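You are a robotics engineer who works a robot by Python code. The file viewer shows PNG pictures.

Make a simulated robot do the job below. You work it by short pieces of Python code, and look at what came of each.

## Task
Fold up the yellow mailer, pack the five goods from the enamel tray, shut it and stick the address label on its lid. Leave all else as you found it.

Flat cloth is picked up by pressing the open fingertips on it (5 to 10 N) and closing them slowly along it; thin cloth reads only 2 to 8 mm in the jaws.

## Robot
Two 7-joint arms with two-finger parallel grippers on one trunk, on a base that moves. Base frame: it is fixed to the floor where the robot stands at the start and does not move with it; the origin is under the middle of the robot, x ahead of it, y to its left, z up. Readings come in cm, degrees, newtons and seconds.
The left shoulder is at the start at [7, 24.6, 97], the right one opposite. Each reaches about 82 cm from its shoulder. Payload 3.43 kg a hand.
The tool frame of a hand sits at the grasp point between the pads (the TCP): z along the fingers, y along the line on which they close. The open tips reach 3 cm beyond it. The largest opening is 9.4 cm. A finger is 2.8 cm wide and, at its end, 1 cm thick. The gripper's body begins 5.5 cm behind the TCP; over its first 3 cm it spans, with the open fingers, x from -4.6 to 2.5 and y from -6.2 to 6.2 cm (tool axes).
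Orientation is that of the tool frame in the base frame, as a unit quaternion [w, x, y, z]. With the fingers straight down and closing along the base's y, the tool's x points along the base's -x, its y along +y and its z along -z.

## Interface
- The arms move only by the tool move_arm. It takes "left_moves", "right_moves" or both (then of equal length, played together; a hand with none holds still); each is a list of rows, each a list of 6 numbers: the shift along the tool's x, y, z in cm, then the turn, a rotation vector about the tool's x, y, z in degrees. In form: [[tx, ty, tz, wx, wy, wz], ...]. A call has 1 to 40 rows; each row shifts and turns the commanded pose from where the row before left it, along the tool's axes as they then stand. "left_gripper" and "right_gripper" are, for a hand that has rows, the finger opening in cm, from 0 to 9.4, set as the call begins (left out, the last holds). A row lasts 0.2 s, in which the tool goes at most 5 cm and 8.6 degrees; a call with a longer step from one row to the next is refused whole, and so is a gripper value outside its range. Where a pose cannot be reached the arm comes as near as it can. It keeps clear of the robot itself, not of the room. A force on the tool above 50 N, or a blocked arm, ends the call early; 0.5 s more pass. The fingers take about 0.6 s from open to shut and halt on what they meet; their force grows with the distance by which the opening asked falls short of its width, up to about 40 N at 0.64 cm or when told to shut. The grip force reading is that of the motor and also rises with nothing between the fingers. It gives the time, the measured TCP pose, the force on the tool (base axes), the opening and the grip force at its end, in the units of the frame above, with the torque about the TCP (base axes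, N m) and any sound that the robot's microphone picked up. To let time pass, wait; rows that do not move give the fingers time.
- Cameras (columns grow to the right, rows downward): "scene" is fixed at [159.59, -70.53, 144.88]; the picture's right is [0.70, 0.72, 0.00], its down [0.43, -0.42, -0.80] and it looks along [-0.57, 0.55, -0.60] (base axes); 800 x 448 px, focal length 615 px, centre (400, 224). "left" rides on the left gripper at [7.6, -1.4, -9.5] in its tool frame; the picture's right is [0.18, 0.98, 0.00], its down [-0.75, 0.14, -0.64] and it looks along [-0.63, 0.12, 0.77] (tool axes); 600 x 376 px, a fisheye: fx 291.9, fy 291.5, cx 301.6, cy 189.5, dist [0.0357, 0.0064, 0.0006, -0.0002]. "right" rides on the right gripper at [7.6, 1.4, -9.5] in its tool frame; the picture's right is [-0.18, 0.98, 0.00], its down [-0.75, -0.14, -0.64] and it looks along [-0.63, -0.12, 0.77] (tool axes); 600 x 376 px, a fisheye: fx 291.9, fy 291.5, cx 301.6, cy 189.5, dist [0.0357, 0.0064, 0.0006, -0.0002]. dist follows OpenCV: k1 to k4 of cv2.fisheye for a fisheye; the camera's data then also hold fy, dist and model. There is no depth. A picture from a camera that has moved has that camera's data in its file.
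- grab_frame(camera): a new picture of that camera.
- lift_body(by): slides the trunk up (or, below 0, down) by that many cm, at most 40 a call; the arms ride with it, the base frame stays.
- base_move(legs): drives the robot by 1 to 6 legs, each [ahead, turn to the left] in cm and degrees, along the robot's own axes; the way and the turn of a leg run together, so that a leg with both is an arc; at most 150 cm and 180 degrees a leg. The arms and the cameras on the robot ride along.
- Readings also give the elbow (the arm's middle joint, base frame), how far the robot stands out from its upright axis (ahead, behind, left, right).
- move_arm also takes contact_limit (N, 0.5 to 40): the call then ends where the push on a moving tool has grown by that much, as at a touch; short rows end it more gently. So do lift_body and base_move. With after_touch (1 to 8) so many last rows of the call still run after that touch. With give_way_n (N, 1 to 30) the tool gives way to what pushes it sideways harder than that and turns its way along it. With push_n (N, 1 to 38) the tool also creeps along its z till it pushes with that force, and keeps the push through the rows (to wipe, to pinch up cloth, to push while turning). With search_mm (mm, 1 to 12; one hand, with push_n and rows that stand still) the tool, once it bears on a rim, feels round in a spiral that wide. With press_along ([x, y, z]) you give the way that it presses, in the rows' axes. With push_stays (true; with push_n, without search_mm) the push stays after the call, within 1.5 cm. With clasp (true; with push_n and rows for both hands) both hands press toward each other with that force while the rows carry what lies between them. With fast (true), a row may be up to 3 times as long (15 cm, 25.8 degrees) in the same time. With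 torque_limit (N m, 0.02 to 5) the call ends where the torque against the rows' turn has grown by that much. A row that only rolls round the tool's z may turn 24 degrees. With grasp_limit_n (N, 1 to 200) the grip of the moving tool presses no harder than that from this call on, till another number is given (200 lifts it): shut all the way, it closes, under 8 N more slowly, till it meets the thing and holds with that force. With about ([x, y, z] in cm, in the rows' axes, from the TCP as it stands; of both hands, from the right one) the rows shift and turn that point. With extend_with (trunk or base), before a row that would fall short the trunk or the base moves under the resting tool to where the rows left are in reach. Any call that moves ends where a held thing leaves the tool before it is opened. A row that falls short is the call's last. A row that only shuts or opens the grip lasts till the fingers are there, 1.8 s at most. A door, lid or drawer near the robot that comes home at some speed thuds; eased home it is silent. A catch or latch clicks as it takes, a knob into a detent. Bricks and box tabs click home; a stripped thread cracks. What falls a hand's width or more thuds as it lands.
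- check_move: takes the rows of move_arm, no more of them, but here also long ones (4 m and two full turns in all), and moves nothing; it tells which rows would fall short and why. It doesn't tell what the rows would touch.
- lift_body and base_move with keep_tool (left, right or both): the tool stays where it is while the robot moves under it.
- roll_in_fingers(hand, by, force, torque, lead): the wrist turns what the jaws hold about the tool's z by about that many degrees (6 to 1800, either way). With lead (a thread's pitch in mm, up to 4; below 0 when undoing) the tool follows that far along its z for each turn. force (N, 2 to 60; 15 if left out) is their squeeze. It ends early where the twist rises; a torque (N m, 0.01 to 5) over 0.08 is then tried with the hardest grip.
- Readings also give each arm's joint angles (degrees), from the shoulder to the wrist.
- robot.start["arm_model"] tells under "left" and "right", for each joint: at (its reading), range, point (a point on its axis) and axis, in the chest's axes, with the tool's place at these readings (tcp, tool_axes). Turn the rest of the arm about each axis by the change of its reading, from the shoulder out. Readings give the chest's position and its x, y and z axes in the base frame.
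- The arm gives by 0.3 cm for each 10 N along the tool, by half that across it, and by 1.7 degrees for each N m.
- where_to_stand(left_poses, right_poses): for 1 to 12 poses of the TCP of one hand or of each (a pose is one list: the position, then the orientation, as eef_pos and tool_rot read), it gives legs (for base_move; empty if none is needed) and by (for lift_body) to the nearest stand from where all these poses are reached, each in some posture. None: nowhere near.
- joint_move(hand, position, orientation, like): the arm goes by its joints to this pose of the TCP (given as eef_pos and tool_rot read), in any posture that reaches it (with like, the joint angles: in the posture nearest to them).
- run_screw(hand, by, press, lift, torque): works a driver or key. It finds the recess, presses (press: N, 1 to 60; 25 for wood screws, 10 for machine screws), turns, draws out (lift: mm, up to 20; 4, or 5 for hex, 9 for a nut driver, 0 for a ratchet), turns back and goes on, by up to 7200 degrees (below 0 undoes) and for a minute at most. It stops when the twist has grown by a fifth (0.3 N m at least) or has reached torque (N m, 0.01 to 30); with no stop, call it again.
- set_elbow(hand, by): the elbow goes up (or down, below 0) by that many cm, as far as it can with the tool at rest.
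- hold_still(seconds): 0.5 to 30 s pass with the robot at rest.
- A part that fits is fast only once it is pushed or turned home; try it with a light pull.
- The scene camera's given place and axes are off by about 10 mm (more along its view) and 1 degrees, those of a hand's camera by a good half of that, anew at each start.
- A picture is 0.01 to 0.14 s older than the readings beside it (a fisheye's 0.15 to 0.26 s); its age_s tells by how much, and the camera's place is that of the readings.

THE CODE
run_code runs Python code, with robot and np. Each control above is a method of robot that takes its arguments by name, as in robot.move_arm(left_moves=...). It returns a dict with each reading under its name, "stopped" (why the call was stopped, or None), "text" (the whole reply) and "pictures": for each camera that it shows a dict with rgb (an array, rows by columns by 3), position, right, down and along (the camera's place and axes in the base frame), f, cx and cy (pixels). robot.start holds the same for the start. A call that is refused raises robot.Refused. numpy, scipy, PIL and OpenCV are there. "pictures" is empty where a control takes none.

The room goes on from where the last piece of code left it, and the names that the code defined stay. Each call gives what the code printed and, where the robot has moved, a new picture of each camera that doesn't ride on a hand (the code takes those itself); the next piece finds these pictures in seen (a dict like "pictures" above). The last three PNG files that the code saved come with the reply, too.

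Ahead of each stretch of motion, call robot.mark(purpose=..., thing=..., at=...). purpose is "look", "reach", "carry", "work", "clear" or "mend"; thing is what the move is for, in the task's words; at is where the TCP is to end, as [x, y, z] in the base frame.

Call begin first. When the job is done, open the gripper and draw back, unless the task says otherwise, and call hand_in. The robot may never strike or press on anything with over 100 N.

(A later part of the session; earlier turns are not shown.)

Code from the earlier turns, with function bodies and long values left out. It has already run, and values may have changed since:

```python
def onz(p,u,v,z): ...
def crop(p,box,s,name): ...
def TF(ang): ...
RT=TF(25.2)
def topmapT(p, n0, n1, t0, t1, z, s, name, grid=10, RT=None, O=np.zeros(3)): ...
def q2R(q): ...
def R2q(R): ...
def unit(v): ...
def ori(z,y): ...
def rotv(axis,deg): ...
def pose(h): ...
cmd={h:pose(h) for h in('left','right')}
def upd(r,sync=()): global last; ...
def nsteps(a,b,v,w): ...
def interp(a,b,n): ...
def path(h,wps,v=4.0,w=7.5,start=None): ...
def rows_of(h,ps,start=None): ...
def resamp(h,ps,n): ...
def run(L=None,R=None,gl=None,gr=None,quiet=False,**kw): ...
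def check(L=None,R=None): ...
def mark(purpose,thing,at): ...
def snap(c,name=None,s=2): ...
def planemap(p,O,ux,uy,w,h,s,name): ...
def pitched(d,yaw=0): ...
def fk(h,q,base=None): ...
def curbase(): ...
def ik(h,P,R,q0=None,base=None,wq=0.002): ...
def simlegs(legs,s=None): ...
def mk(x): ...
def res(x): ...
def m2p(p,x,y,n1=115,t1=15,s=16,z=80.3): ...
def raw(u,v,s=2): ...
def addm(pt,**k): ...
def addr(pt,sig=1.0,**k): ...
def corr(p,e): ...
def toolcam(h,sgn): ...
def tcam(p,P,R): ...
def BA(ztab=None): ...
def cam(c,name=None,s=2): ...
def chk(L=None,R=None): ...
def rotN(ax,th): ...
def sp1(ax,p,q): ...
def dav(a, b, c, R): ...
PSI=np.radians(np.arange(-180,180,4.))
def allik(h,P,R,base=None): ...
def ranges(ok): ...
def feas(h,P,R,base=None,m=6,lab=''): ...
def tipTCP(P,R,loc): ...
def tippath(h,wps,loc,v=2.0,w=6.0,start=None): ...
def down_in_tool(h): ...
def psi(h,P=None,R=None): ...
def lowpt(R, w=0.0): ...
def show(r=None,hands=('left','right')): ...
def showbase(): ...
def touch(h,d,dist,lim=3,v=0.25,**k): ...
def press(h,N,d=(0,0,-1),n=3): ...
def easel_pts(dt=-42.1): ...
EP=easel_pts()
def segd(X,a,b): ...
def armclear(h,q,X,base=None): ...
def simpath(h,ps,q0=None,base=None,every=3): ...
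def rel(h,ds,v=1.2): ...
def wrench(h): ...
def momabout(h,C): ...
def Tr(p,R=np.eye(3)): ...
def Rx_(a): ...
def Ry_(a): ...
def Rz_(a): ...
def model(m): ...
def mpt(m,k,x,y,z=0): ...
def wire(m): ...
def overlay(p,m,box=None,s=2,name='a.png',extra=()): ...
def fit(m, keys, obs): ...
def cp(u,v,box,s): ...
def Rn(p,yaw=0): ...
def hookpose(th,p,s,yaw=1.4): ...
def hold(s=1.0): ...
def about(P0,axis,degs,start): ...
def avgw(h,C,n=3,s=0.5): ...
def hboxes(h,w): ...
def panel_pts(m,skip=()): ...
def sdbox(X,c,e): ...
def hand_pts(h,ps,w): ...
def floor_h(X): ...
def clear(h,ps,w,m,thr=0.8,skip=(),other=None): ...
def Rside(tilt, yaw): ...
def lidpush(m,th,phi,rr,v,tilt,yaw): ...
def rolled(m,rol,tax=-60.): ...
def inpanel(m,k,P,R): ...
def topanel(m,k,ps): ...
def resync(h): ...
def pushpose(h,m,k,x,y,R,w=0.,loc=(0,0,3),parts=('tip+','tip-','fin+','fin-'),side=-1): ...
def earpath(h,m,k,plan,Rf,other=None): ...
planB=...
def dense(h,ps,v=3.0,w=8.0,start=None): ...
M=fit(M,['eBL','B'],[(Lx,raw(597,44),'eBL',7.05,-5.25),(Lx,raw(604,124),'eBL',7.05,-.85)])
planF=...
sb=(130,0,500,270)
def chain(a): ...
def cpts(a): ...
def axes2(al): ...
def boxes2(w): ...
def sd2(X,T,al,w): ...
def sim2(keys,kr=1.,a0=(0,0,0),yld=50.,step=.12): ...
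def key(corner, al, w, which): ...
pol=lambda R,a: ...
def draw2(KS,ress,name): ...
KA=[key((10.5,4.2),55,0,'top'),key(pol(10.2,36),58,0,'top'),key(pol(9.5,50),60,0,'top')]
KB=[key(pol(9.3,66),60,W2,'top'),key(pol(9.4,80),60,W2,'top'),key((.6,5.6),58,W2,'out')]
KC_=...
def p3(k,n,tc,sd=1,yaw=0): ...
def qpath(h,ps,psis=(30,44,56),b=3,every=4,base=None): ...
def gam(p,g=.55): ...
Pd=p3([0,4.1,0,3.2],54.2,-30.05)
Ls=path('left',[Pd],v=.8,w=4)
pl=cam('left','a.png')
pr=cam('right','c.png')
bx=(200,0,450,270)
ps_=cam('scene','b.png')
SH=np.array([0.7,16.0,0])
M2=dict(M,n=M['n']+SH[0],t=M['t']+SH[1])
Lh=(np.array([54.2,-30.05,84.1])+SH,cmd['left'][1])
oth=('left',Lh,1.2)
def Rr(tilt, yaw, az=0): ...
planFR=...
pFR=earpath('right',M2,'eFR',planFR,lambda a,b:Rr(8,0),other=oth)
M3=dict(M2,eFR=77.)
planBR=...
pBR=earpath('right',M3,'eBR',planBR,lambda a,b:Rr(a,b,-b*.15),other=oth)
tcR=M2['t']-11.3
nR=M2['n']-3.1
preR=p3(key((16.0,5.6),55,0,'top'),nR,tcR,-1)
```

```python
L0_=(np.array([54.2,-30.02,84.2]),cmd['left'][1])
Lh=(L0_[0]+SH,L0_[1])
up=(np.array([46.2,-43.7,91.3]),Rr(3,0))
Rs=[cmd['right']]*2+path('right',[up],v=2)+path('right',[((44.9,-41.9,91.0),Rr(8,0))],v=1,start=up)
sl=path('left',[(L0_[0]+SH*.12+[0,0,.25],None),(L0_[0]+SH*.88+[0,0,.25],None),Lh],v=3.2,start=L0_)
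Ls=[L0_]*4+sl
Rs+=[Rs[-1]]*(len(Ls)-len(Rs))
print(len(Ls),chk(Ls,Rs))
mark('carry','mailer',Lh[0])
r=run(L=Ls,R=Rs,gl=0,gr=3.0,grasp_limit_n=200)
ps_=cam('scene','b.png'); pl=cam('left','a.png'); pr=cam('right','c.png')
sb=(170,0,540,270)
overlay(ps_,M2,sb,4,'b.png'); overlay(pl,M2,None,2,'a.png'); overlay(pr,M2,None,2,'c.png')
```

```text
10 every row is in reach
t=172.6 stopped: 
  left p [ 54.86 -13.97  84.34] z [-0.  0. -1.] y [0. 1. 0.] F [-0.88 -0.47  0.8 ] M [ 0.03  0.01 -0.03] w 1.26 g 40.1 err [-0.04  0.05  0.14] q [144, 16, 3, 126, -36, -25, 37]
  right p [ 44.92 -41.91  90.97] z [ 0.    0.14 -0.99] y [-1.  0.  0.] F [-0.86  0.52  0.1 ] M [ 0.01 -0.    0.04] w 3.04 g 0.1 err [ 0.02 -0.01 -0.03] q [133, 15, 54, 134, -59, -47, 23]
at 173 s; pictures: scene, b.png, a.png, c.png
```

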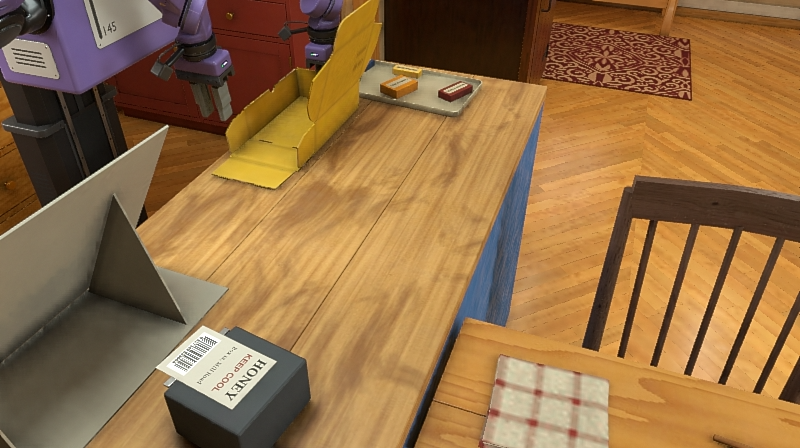

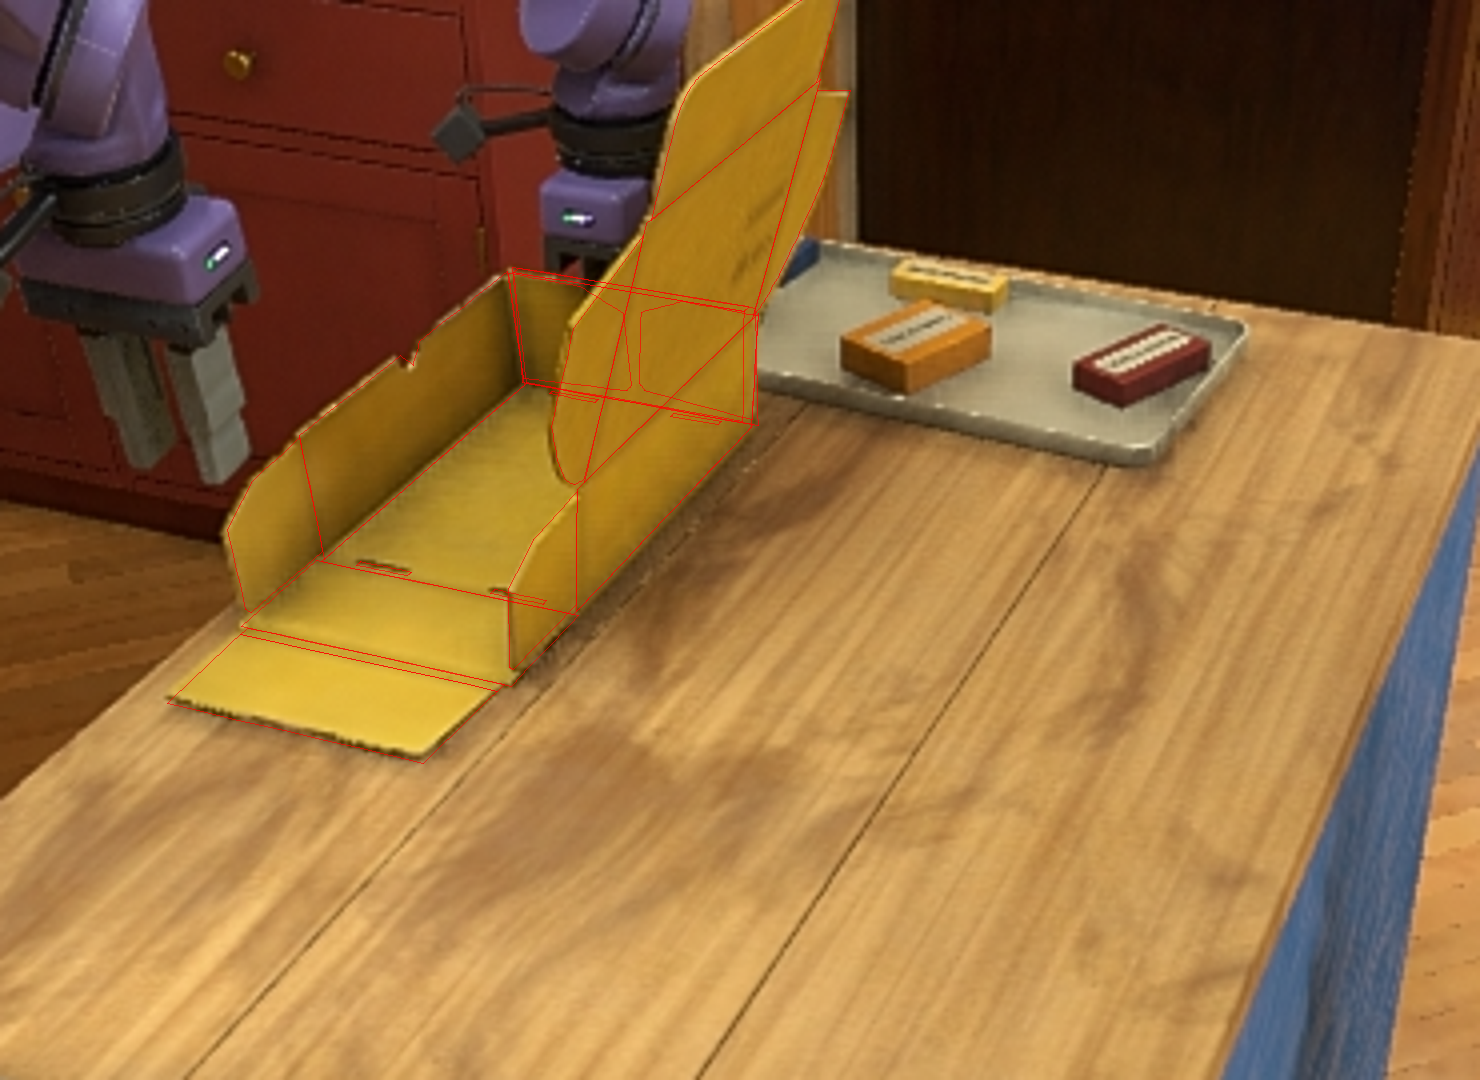

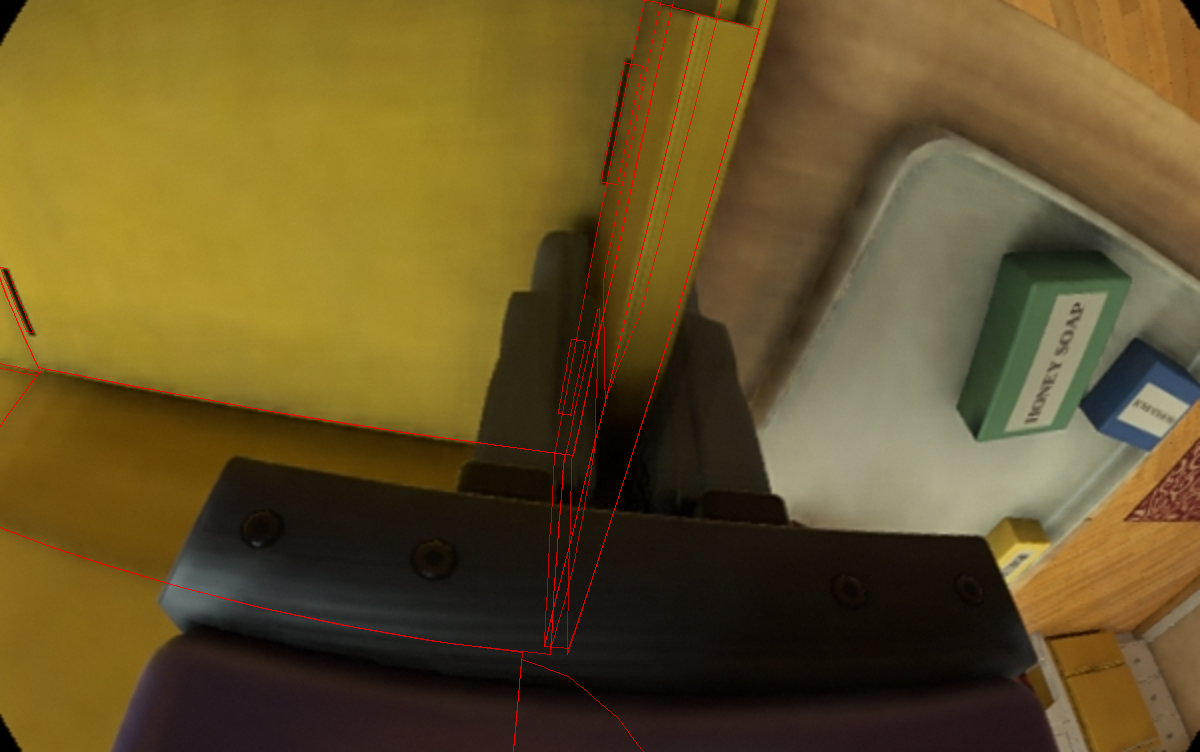

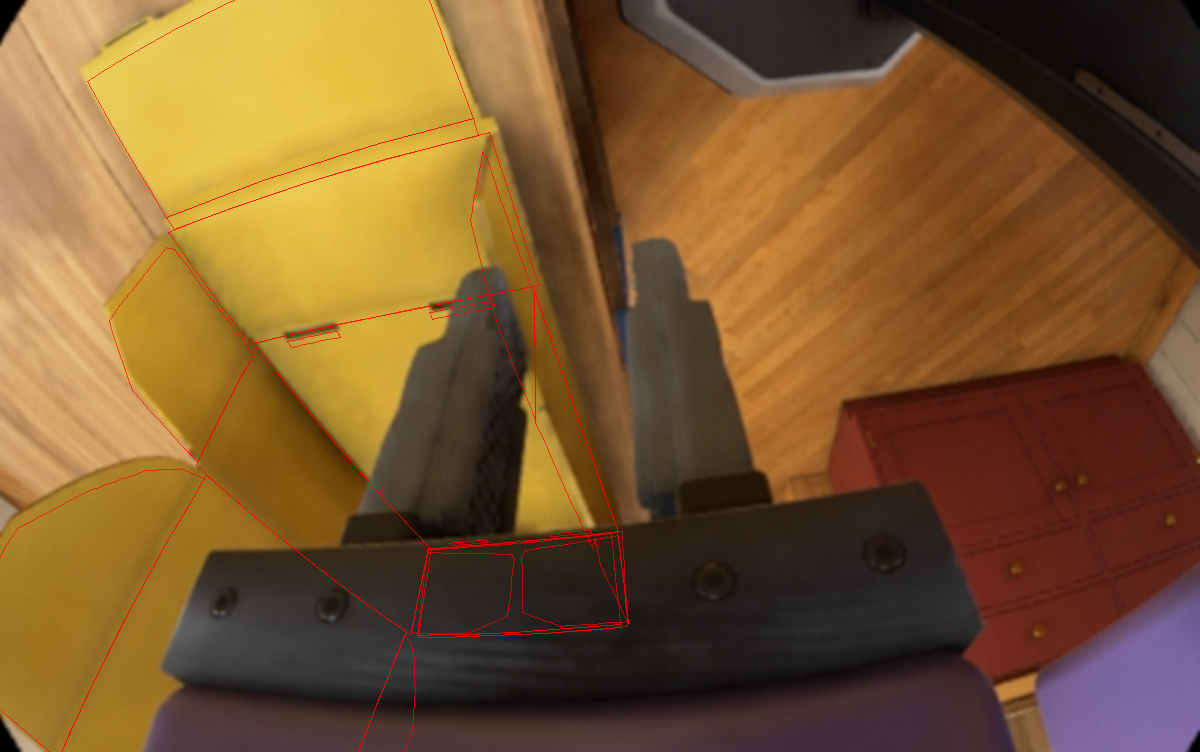

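```python
pG1=pl
M=dict(M2); oth=('left',pose('left'),1.26)
s0=(pFR[0][0]+[-1.1,0,0],pFR[0][1])
A1=path('right',[s0],v=2.1)+dense('right',pFR+[pFR[-1]],v=3,start=s0)
b0=(pBR[0][0]+[1.3,-.2,0],pBR[0][1])
mid=[((52.7,-38.2,87.3),Rr(12,0)),((53.8,-42.5,87.6),Rr(20,0)),((58.5,-46.8,87.2),Rr(32,0)),((63.2,-47.6,86.4),Rr(40,0)),((65.1,-46.2,85.9),Rr(42,0)),b0]
A2=dense('right',mid,v=3.2,start=A1[-1])
A3=dense('right',pBR+[pBR[-1]],v=3,start=b0)
m3=dict(M,eFR=77.)
for i,ps in enumerate(A2): print(i,ps[0],clear('right',ps,0,m3,thr=1.3,other=oth))
preR=p3(key((16.2,5.6),55,0,'top'),nR,-36.4,-1)
A4=dense('right',[((57.2,-39.5,86.7),Rr(46,-90,11)),((56,-44,87.4),Rr(49,-90,7)),((54,-50,87.6),Rr(52,-90,3)),preR],v=3.2,start=A3[-1])
m4=dict(m3,eBR=76.)
for i,ps in enumerate(A4): print(i,ps[0],clear('right',ps,0,m4,thr=1.3,other=oth))
print(len(A1),len(A2),len(A3),len(A4))
print(chk(R=A1+A2+A3))
qpath('right',A1+A2+A3+A4,psis=(35,50),every=5)
for p_ in (35,50,65):
    q,mg,elb=allik('right',*preR); k=np.argmin(abs(np.degrees(PSI)-p_)); print(p_,armclear('right',q[3,k],EP))
```

```text
0 [ 52.59 -36.54  87.26] tip+|eFR:-0.5 tip-|eFR:-0.5 fin+|eFR:-0.0 fin-|eFR:0.2
1 [ 52.7 -38.2  87.3] tip+|eFR:-0.6 tip-|eFR:-0.6 fin+|eFR:0.4 fin-|eFR:0.6
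2 [ 53.25 -40.35  87.45] tip-|eFR:0.4 tip+|eFR:0.7
3 [ 53.8 -42.5  87.6] 
4 [ 56.15 -44.65  87.4 ] 
5 [ 58.5 -46.8  87.2] 
6 [ 60.85 -47.2   86.8 ] 
7 [ 63.2 -47.6  86.4] 
8 [ 65.1 -46.2  85.9] 
9 [ 65.08 -43.48  85.69] fin+|eBR:0.8
0 [ 57.34 -37.79  86.6 ] tip-|eBR:-0.6 tip+|eBR:-0.4 fin+|eBR:-0.0 fin-|eBR:-0.0
1 [ 57.2 -39.5  86.7] tip+|eBR:-0.5 tip-|eBR:-0.2
2 [ 56.6  -41.75  87.05] tip+|eBR:0.9
3 [ 56.  -44.   87.4] 
4 [ 55.  -47.   87.5] 
5 [ 54.  -50.   87.6] 
6 [ 52.95 -52.82  87.1 ] wrist|easel:1.9
7 [ 51.9  -55.63  86.6 ] wrist|easel:0.8
11 10 17 8
every row is in reach
0 [ 44.96 -41.57  88.95]  | [137, 7, 49, 133, -58, -37, 19] m30 | [127, 14, 54, 133, -65, -48, 27] m37
5 [ 50.78 -40.39  87.14]  | [131, 5, 45, 121, -52, -38, 7] m28 | [123, 13, 51, 121, -61, -49, 16] m35
10 [ 52.48 -34.88  87.23]  | [127, -3, 49, 110, -44, -42, 5] m20 | [119, 4, 55, 110, -55, -52, 14] m26
15 [ 56.15 -44.65  87.4 ]  | [132, 19, 32, 122, -31, -19, -41] m38 | [125, 28, 39, 122, -54, -27, -20] m45
20 [ 65.08 -43.48  85.69]  | [119, 19, 29, 101, 27, -27, -101] m41 | [113, 27, 38, 101, -2, -26, -79] m50
25 [ 60.32 -42.64  86.29]  | [124, 19, 28, 114, 40, -16, -95] m42 | [118, 28, 36, 114, -10, -14, -53] m51
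30 [ 58.05 -40.41  86.57]  | [126, 17, 30, 119, 75, -8, -102] m39 | [119, 26, 38, 119, -49, -4, 14] m48
35 [ 57.27 -36.83  86.52]  | [124, 12, 33, 120, 133, -12, -124] m31 | [117, 20, 40, 120, -173, -7, 171] m-8
40 [ 56.6  -41.75  87.05]  | [127, 20, 27, 124, 99, -16, -90] m42 | [120, 30, 34, 124, 95, -4, -98] m49
45 [ 51.9  -55.63  86.6 ]  | [136, 43, 2, 129, 47, -35, -52] m33 | [135, 54, 7, 129, 22, -29, -34] m35
45 [ 51.9  -55.63  86.6 ]  | [136, 43, 2, 129, 47, -35, -52] m33 | [135, 54, 7, 129, 22, -29, -34] m35
35 2.710492261779801
50 2.709032455533741
65 2.7069325893393748
at 173 s; pictures: scene
```

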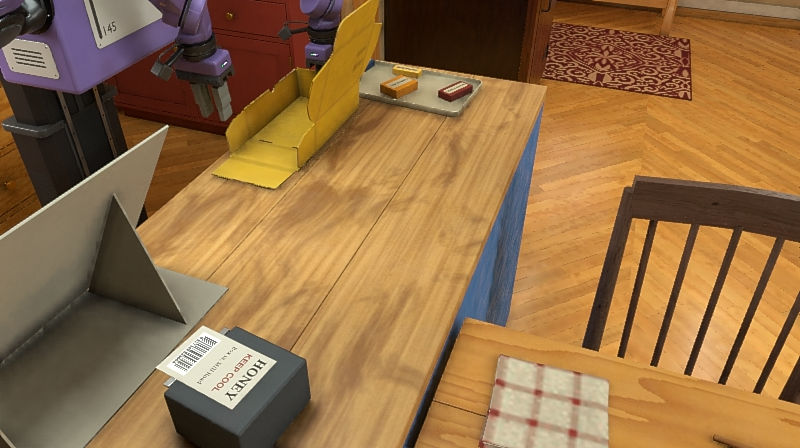

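```python
planBR=[(0,5.2,3.4,42,0),(15,5.1,3.5,41,-8),(30,5,3.6,39,-18),(45,4.8,3.8,36,-30),(60,4.6,3.8,34,-42),(75,4.6,3.8,32,-54),(90,4.6,3.8,30,-66),(105,4.7,3.8,30,-76),(118,4.8,3.8,30,-84),(128,4.8,3.8,30,-90)]
pBR=earpath('right',m3,'eBR',planBR,lambda a,b:Rr(a,b,0),other=oth)
A3=dense('right',pBR+[pBR[-1]],v=3,start=b0)
k=key((15.7,5.5),52,0,'top'); preR=p3(k,nR-.4,-36.4,-1,yaw=-6)
print(preR[1][:,2])
A4=dense('right',[((57.2,-38.8,87.),Rr(33,-90)),((56,-43.5,87.6),Rr(40,-90)),((54,-49.5,87.8),Rr(47,-90)),preR],v=3.2,start=A3[-1])
for i,ps in enumerate(A4): print(i,ps[0],clear('right',ps,0,m4,thr=1.3,other=oth))
qpath('right',A3+A4,psis=(35,50),every=3)
q,mg,elb=allik('right',*preR); k=np.argmin(abs(np.degrees(PSI)-45)); print(armclear('right',q[3,k],EP))
print(chk(R=A1+A2+A3))
```

```text
0 [ 63.78 -43.28  85.69] tip+|eBR:-0.0 fin+|eBR:0.1 fin-|eBR:0.8 tip-|eBR:1.0 | lean: 
15 [ 62.31 -43.29  85.96] tip+|eBR:-0.0 fin+|eBR:0.3 tip-|eBR:0.9 | lean: 
30 [ 61.02 -42.91  86.24] tip+|eBR:-0.0 fin+|eBR:0.7 tip-|eBR:0.9 | lean: 
45 [ 59.92 -42.08  86.63] tip+|eBR:-0.0 tip-|eBR:0.8 fin+|eBR:1.1 | lean: bump|wR:0.6
60 [ 59.08 -41.09  86.77] tip+|eBR:-0.0 tip-|eBR:0.7 | lean: bump|wR:0.1
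75 [ 58.33 -39.97  86.89] tip+|eBR:-0.0 tip-|eBR:0.6 fin+|eBR:1.1 | lean: bump|wR:-0.1
90 [ 57.87 -38.85  86.98] tip+|eBR:-0.0 tip-|eBR:0.7 | lean: bump|wR:-0.2
105 [ 57.56 -37.74  87.01] tip+|eBR:-0.0 tip-|eBR:0.7 | lean: bump|wR:-0.2
118 [ 57.58 -36.54  87.01] tip+|eBR:-0.0 tip-|eBR:0.5 fin+|eBR:1.0 | lean: bump|wR:-0.3
128 [ 57.78 -35.77  86.99] tip+|eBR:-0.0 tip-|eBR:0.5 fin+|eBR:0.9 | lean: bump|wR:-0.4
[ 0.08  0.78 -0.62]
0 [ 57.2 -38.8  87. ] tip+|eBR:-0.6 tip-|eBR:-0.4 fin+|eBR:0.6 fin-|eBR:1.0
1 [ 56.6  -41.15  87.3 ] tip+|eBR:0.7
2 [ 56.  -43.5  87.6] 
3 [ 55.  -46.5  87.7] 
4 [ 54.  -49.5  87.8] 
5 [ 52.75 -52.29  87.23] 
6 [ 51.5  -55.08  86.66] 
0 [ 63.78 -43.28  85.69]  | [120, 19, 29, 104, 28, -25, -103] m42 | [114, 27, 38, 104, -3, -24, -79] m50
3 [ 61.66 -43.1   86.1 ]  | [123, 19, 29, 109, 24, -21, -87] m42 | [117, 28, 37, 109, -12, -21, -57] m50
6 [ 59.92 -42.08  86.63]  | [125, 17, 31, 113, 10, -17, -54] m40 | [119, 26, 39, 113, -29, -20, -21] m48
9 [ 58.71 -40.53  86.83]  | [126, 14, 33, 114, -6, -16, -19] m37 | [119, 23, 41, 114, -41, -21, 13] m45
12 [ 57.87 -38.85  86.98]  | [126, 11, 36, 113, -20, -17, 18] m34 | [119, 20, 44, 113, -49, -24, 44] m42
15 [ 57.58 -36.54  87.01]  | [125, 8, 38, 111, -23, -16, 41] m31 | [118, 16, 46, 111, -51, -24, 67] m39
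18 [ 57.2 -38.8  87. ]  | [127, 12, 35, 115, -10, -13, 29] m35 | [119, 21, 43, 115, -48, -19, 64] m43
21 [ 55.  -46.5  87.7]  | [132, 26, 22, 126, 46, -17, -38] m38 | [126, 37, 29, 126, -3, -14, 3] m43
24 [ 51.5  -55.08  86.66]  | [139, 42, 1, 134, 58, -27, -62] m31 | [138, 54, 5, 134, 28, -19, -40] m32
24 [ 51.5  -55.08  86.66]  | [139, 42, 1, 134, 58, -27, -62] m31 | [138, 54, 5, 134, 28, -19, -40] m32
5.136698481638922
every row is in reach
at 173 s; pictures: scene
```

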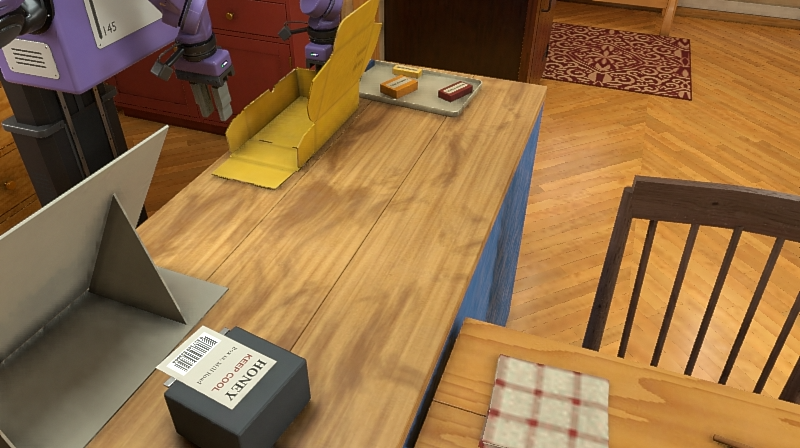

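```python
mark('work','front-right ear of the mailer',A1[-1][0])
r=run(R=A1+A2[:3],gr=0,quiet=True); show(hands=('right',))
if not r['stopped']:
    mark('work','back-right ear of the mailer',A3[-1][0])
    r=run(R=A2[3:]+A3)
ps_=cam('scene','b.png'); pl=cam('left','a.png'); pr=cam('right','c.png')
mm=dict(M,eFR=77.,eBR=128.)
overlay(ps_,mm,sb,4,'b.png'); overlay(pl,mm,None,2,'a.png'); overlay(pr,mm,None,2,'c.png')
```

```text
t=176.0 stopped: 
  right p [ 53.21 -40.18  87.48] z [ 0.01  0.28 -0.96] y [-1.    0.   -0.01] F [ 0.73 -0.56 -0.4 ] M [ 0.01 -0.    0.  ] w 0.0 g 29.0 err [-0.04  0.17  0.03] q [120, 19, 51, 120, -65, -42, 9]
t=181.3 stopped: 
  left p [ 54.87 -13.96  84.33] z [-0.  0. -1.] y [0. 1. 0.] F [-0.18  1.74 -0.1 ] M [0.05 0.03 0.03] w 1.25 g 39.8 err [-0.03  0.06  0.13] q [143, 16, 2, 126, -36, -25, 37]
  right p [ 57.79 -35.68  87.02] z [ 0.    0.5  -0.86] y [0.   0.86 0.5 ] F [-0.95 -1.32  0.5 ] M [-0.03  0.04  0.01] w 0.0 g 28.1 err [0.01 0.09 0.03] q [125, 7, 38, 110, -21, -16, 46]
at 181 s; pictures: scene, b.png, a.png, c.png
```

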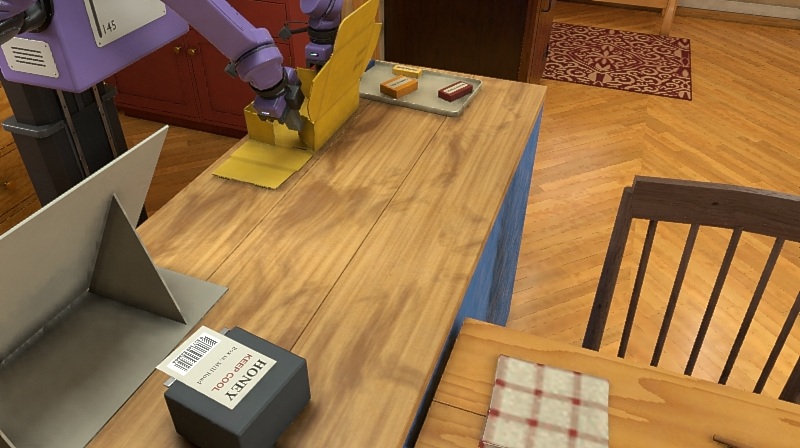

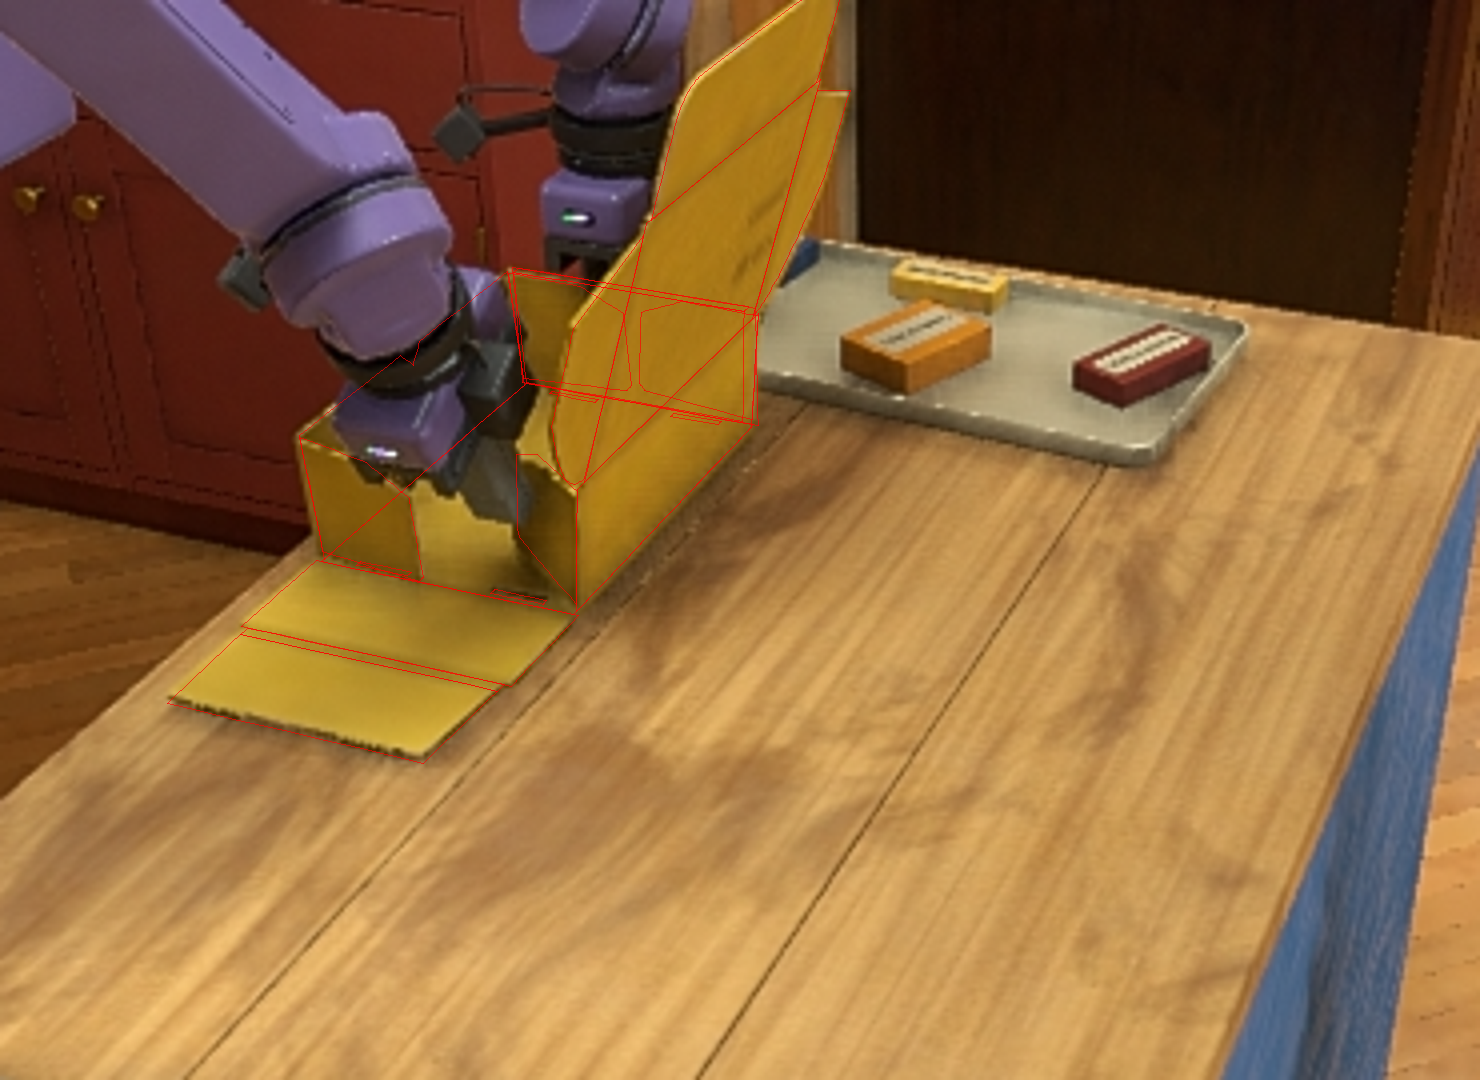

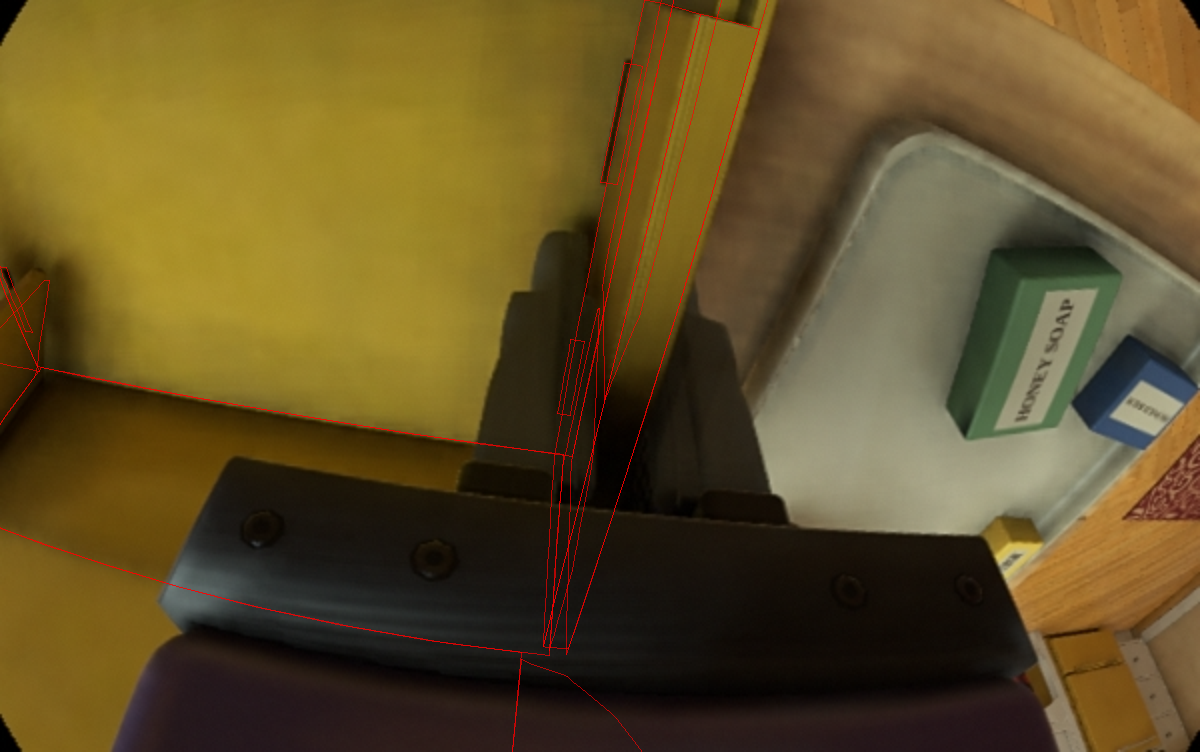

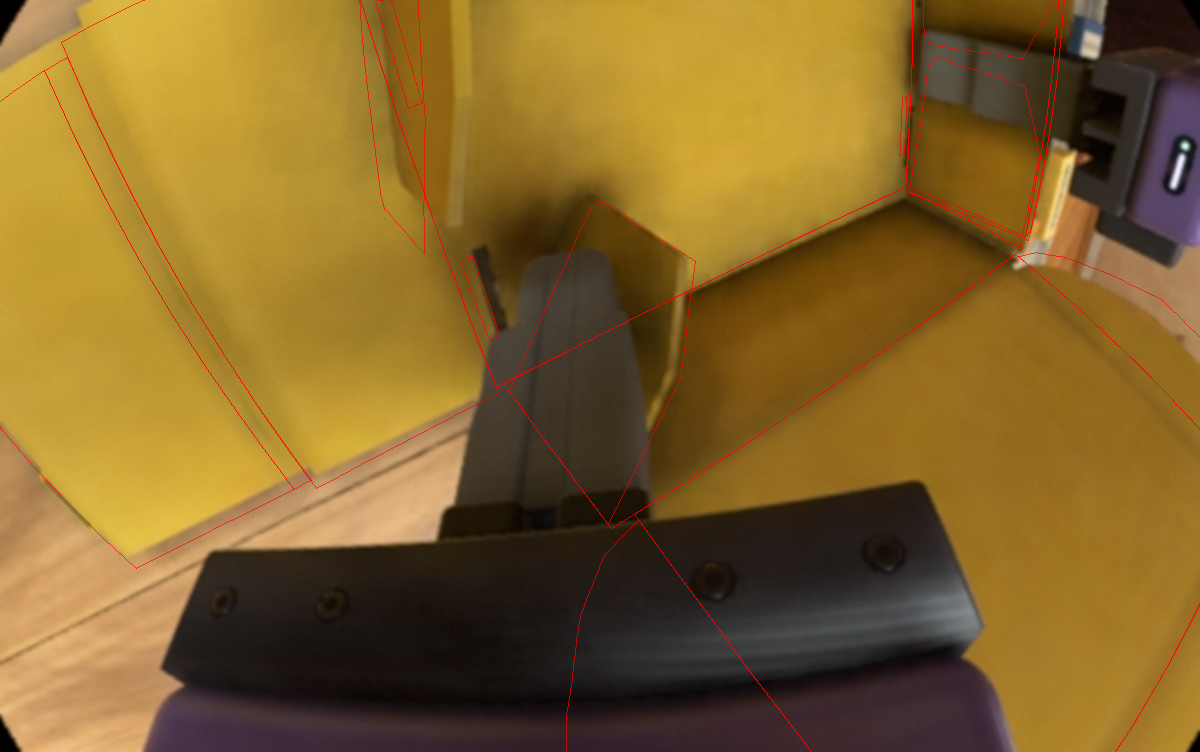

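```python
pG1=pl
M.update(eFR=80.,eBR=76.)
Lb=(np.array([54.88,-13.98,84.25]),cmd['left'][1])
Lr=about(np.array([55,-13.5,80.0]),[1,0,0],[-2.7,-5.4,-8.1,-10.8,-13.5],Lb)
Rs=A4+[preR]*4
Ls=[cmd['left']]*(len(Rs)-5)+Lr
print(chk(Ls,Rs)); print(Lr[-1][0], clear('left',Lr[-1],1.25,dict(M,t=-200),thr=2))
mark('reach','right side wall of the mailer',preR[0])
r=run(L=Ls,R=Rs)
ps_=cam('scene','b.png'); pr=cam('right','c.png')
mm=rolled(M,-13.5,-13.5)
overlay(ps_,mm,sb,4,'b.png'); overlay(pr,mm,None,2,'c.png')
```

```text
every row is in reach
[ 54.88 -12.97  84.24] tip+|table:0.9 tip-|table:1.5 fin+|table:1.6
t=183.9 stopped: 
  left p [ 54.82 -12.81  84.39] z [ 0.   -0.23 -0.97] y [-0.    0.97 -0.23] F [-0.13 -0.05 -0.5 ] M [0.11 0.   0.  ] w 1.25 g 39.4 err [-0.06  0.16  0.15] q [145, 37, 0, 124, -34, -31, 24]
  right p [ 51.53 -55.02  86.62] z [ 0.09  0.78 -0.62] y [0.06 0.61 0.79] F [ 0.62  0.15 -0.4 ] M [ 0.02 -0.02  0.01] w 0.0 g 28.2 err [ 0.03  0.06 -0.04] q [127, 75, 20, 134, -40, -24, 21]
at 184 s; pictures: scene, b.png, c.png
```

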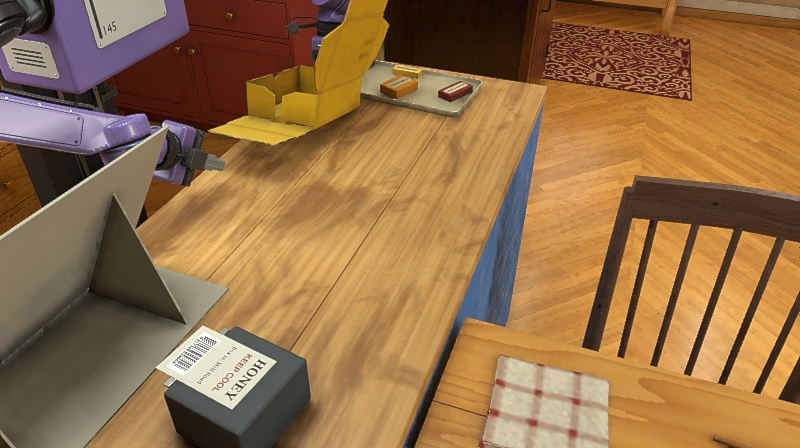

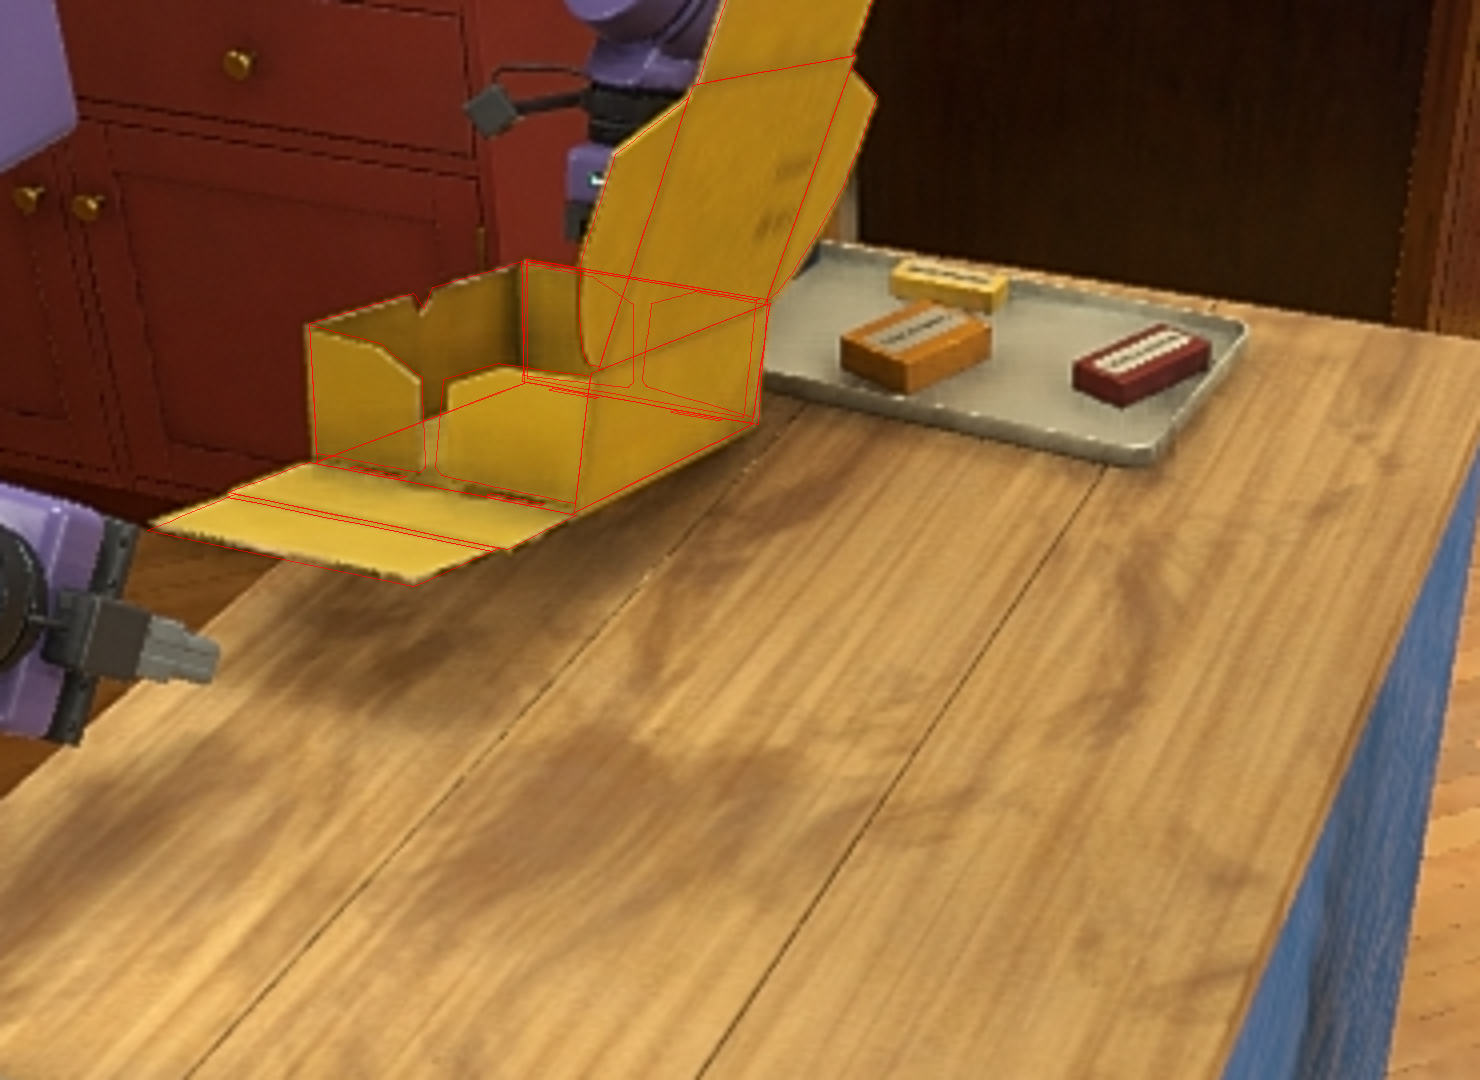

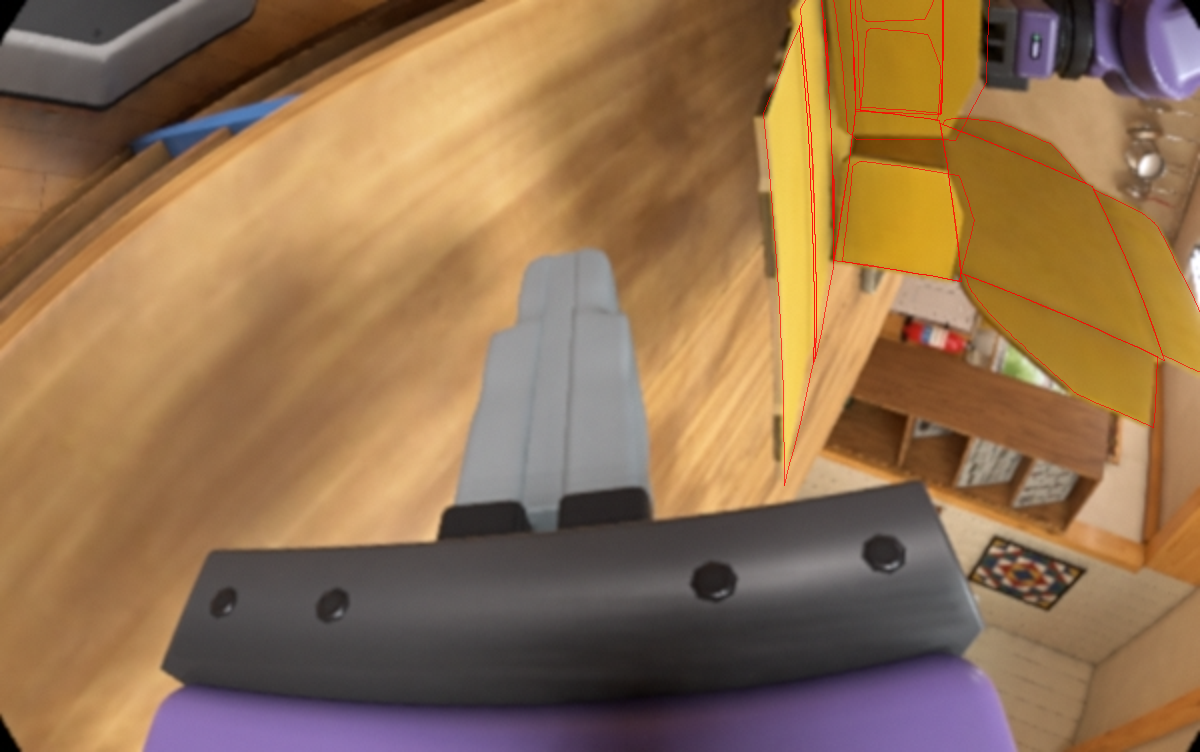

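```python
tcR=-36.35
ins=path('right',[p3(key((13.3,4.7),54,0,'top'),nR-.2,tcR,-1,yaw=-3),p3(KA[0],nR,tcR,-1)],v=2)
Ldn=about(np.array([55,-13.5,80.0]),[1,0,0],[1.5],Lb)[0]; Ldn=(Ldn[0]+[0,0,-.25],Ldn[1])
unr=Lr[::-1][1:]+[Lb,Ldn]
rise=path('right',[p3(k,nR,tcR,-1) for k in KA[1:]],v=1.2,start=ins[-1])
Rs=ins+[ins[-1]]*(len(unr)-1)+rise
Ls=[cmd['left']]*len(ins)+unr; Ls+=[Ldn]*(len(Rs)-len(Ls))
print(len(Rs),chk(Ls,Rs))
mark('work','right side wall of the mailer',rise[-1][0])
r=run(L=Ls,R=Rs)
pr=cam('right','c.png'); ps_=cam('scene','b.png')
mm=dict(M,sR=43.,pR=7.,iR=7.)
overlay(ps_,mm,sb,4,'b.png'); overlay(pr,mm,None,2,'c.png')
```

```text
15 every row is in reach
t=187.3 stopped: 
  left p [ 54.86 -13.98  84.34] z [ 0.01  0.01 -1.  ] y [0.   1.   0.01] F [0.21 4.21 3.4 ] M [-0.65 -0.35  0.14] w 1.26 g 39.8 err [-0.02  0.11  0.35] q [143, 14, 2, 126, -35, -24, 37]
  right p [ 51.78 -45.45  88.05] z [ 0.    0.87 -0.5 ] y [-0.    0.5   0.87] F [ 0.04 -1.79  0.4 ] M [ 0.    0.   -0.01] w 0.0 g 27.9 err [-0.12  0.1   0.04] q [101, 59, 48, 130, -24, -16, 6]
at 187 s; pictures: scene, b.png, c.png
```

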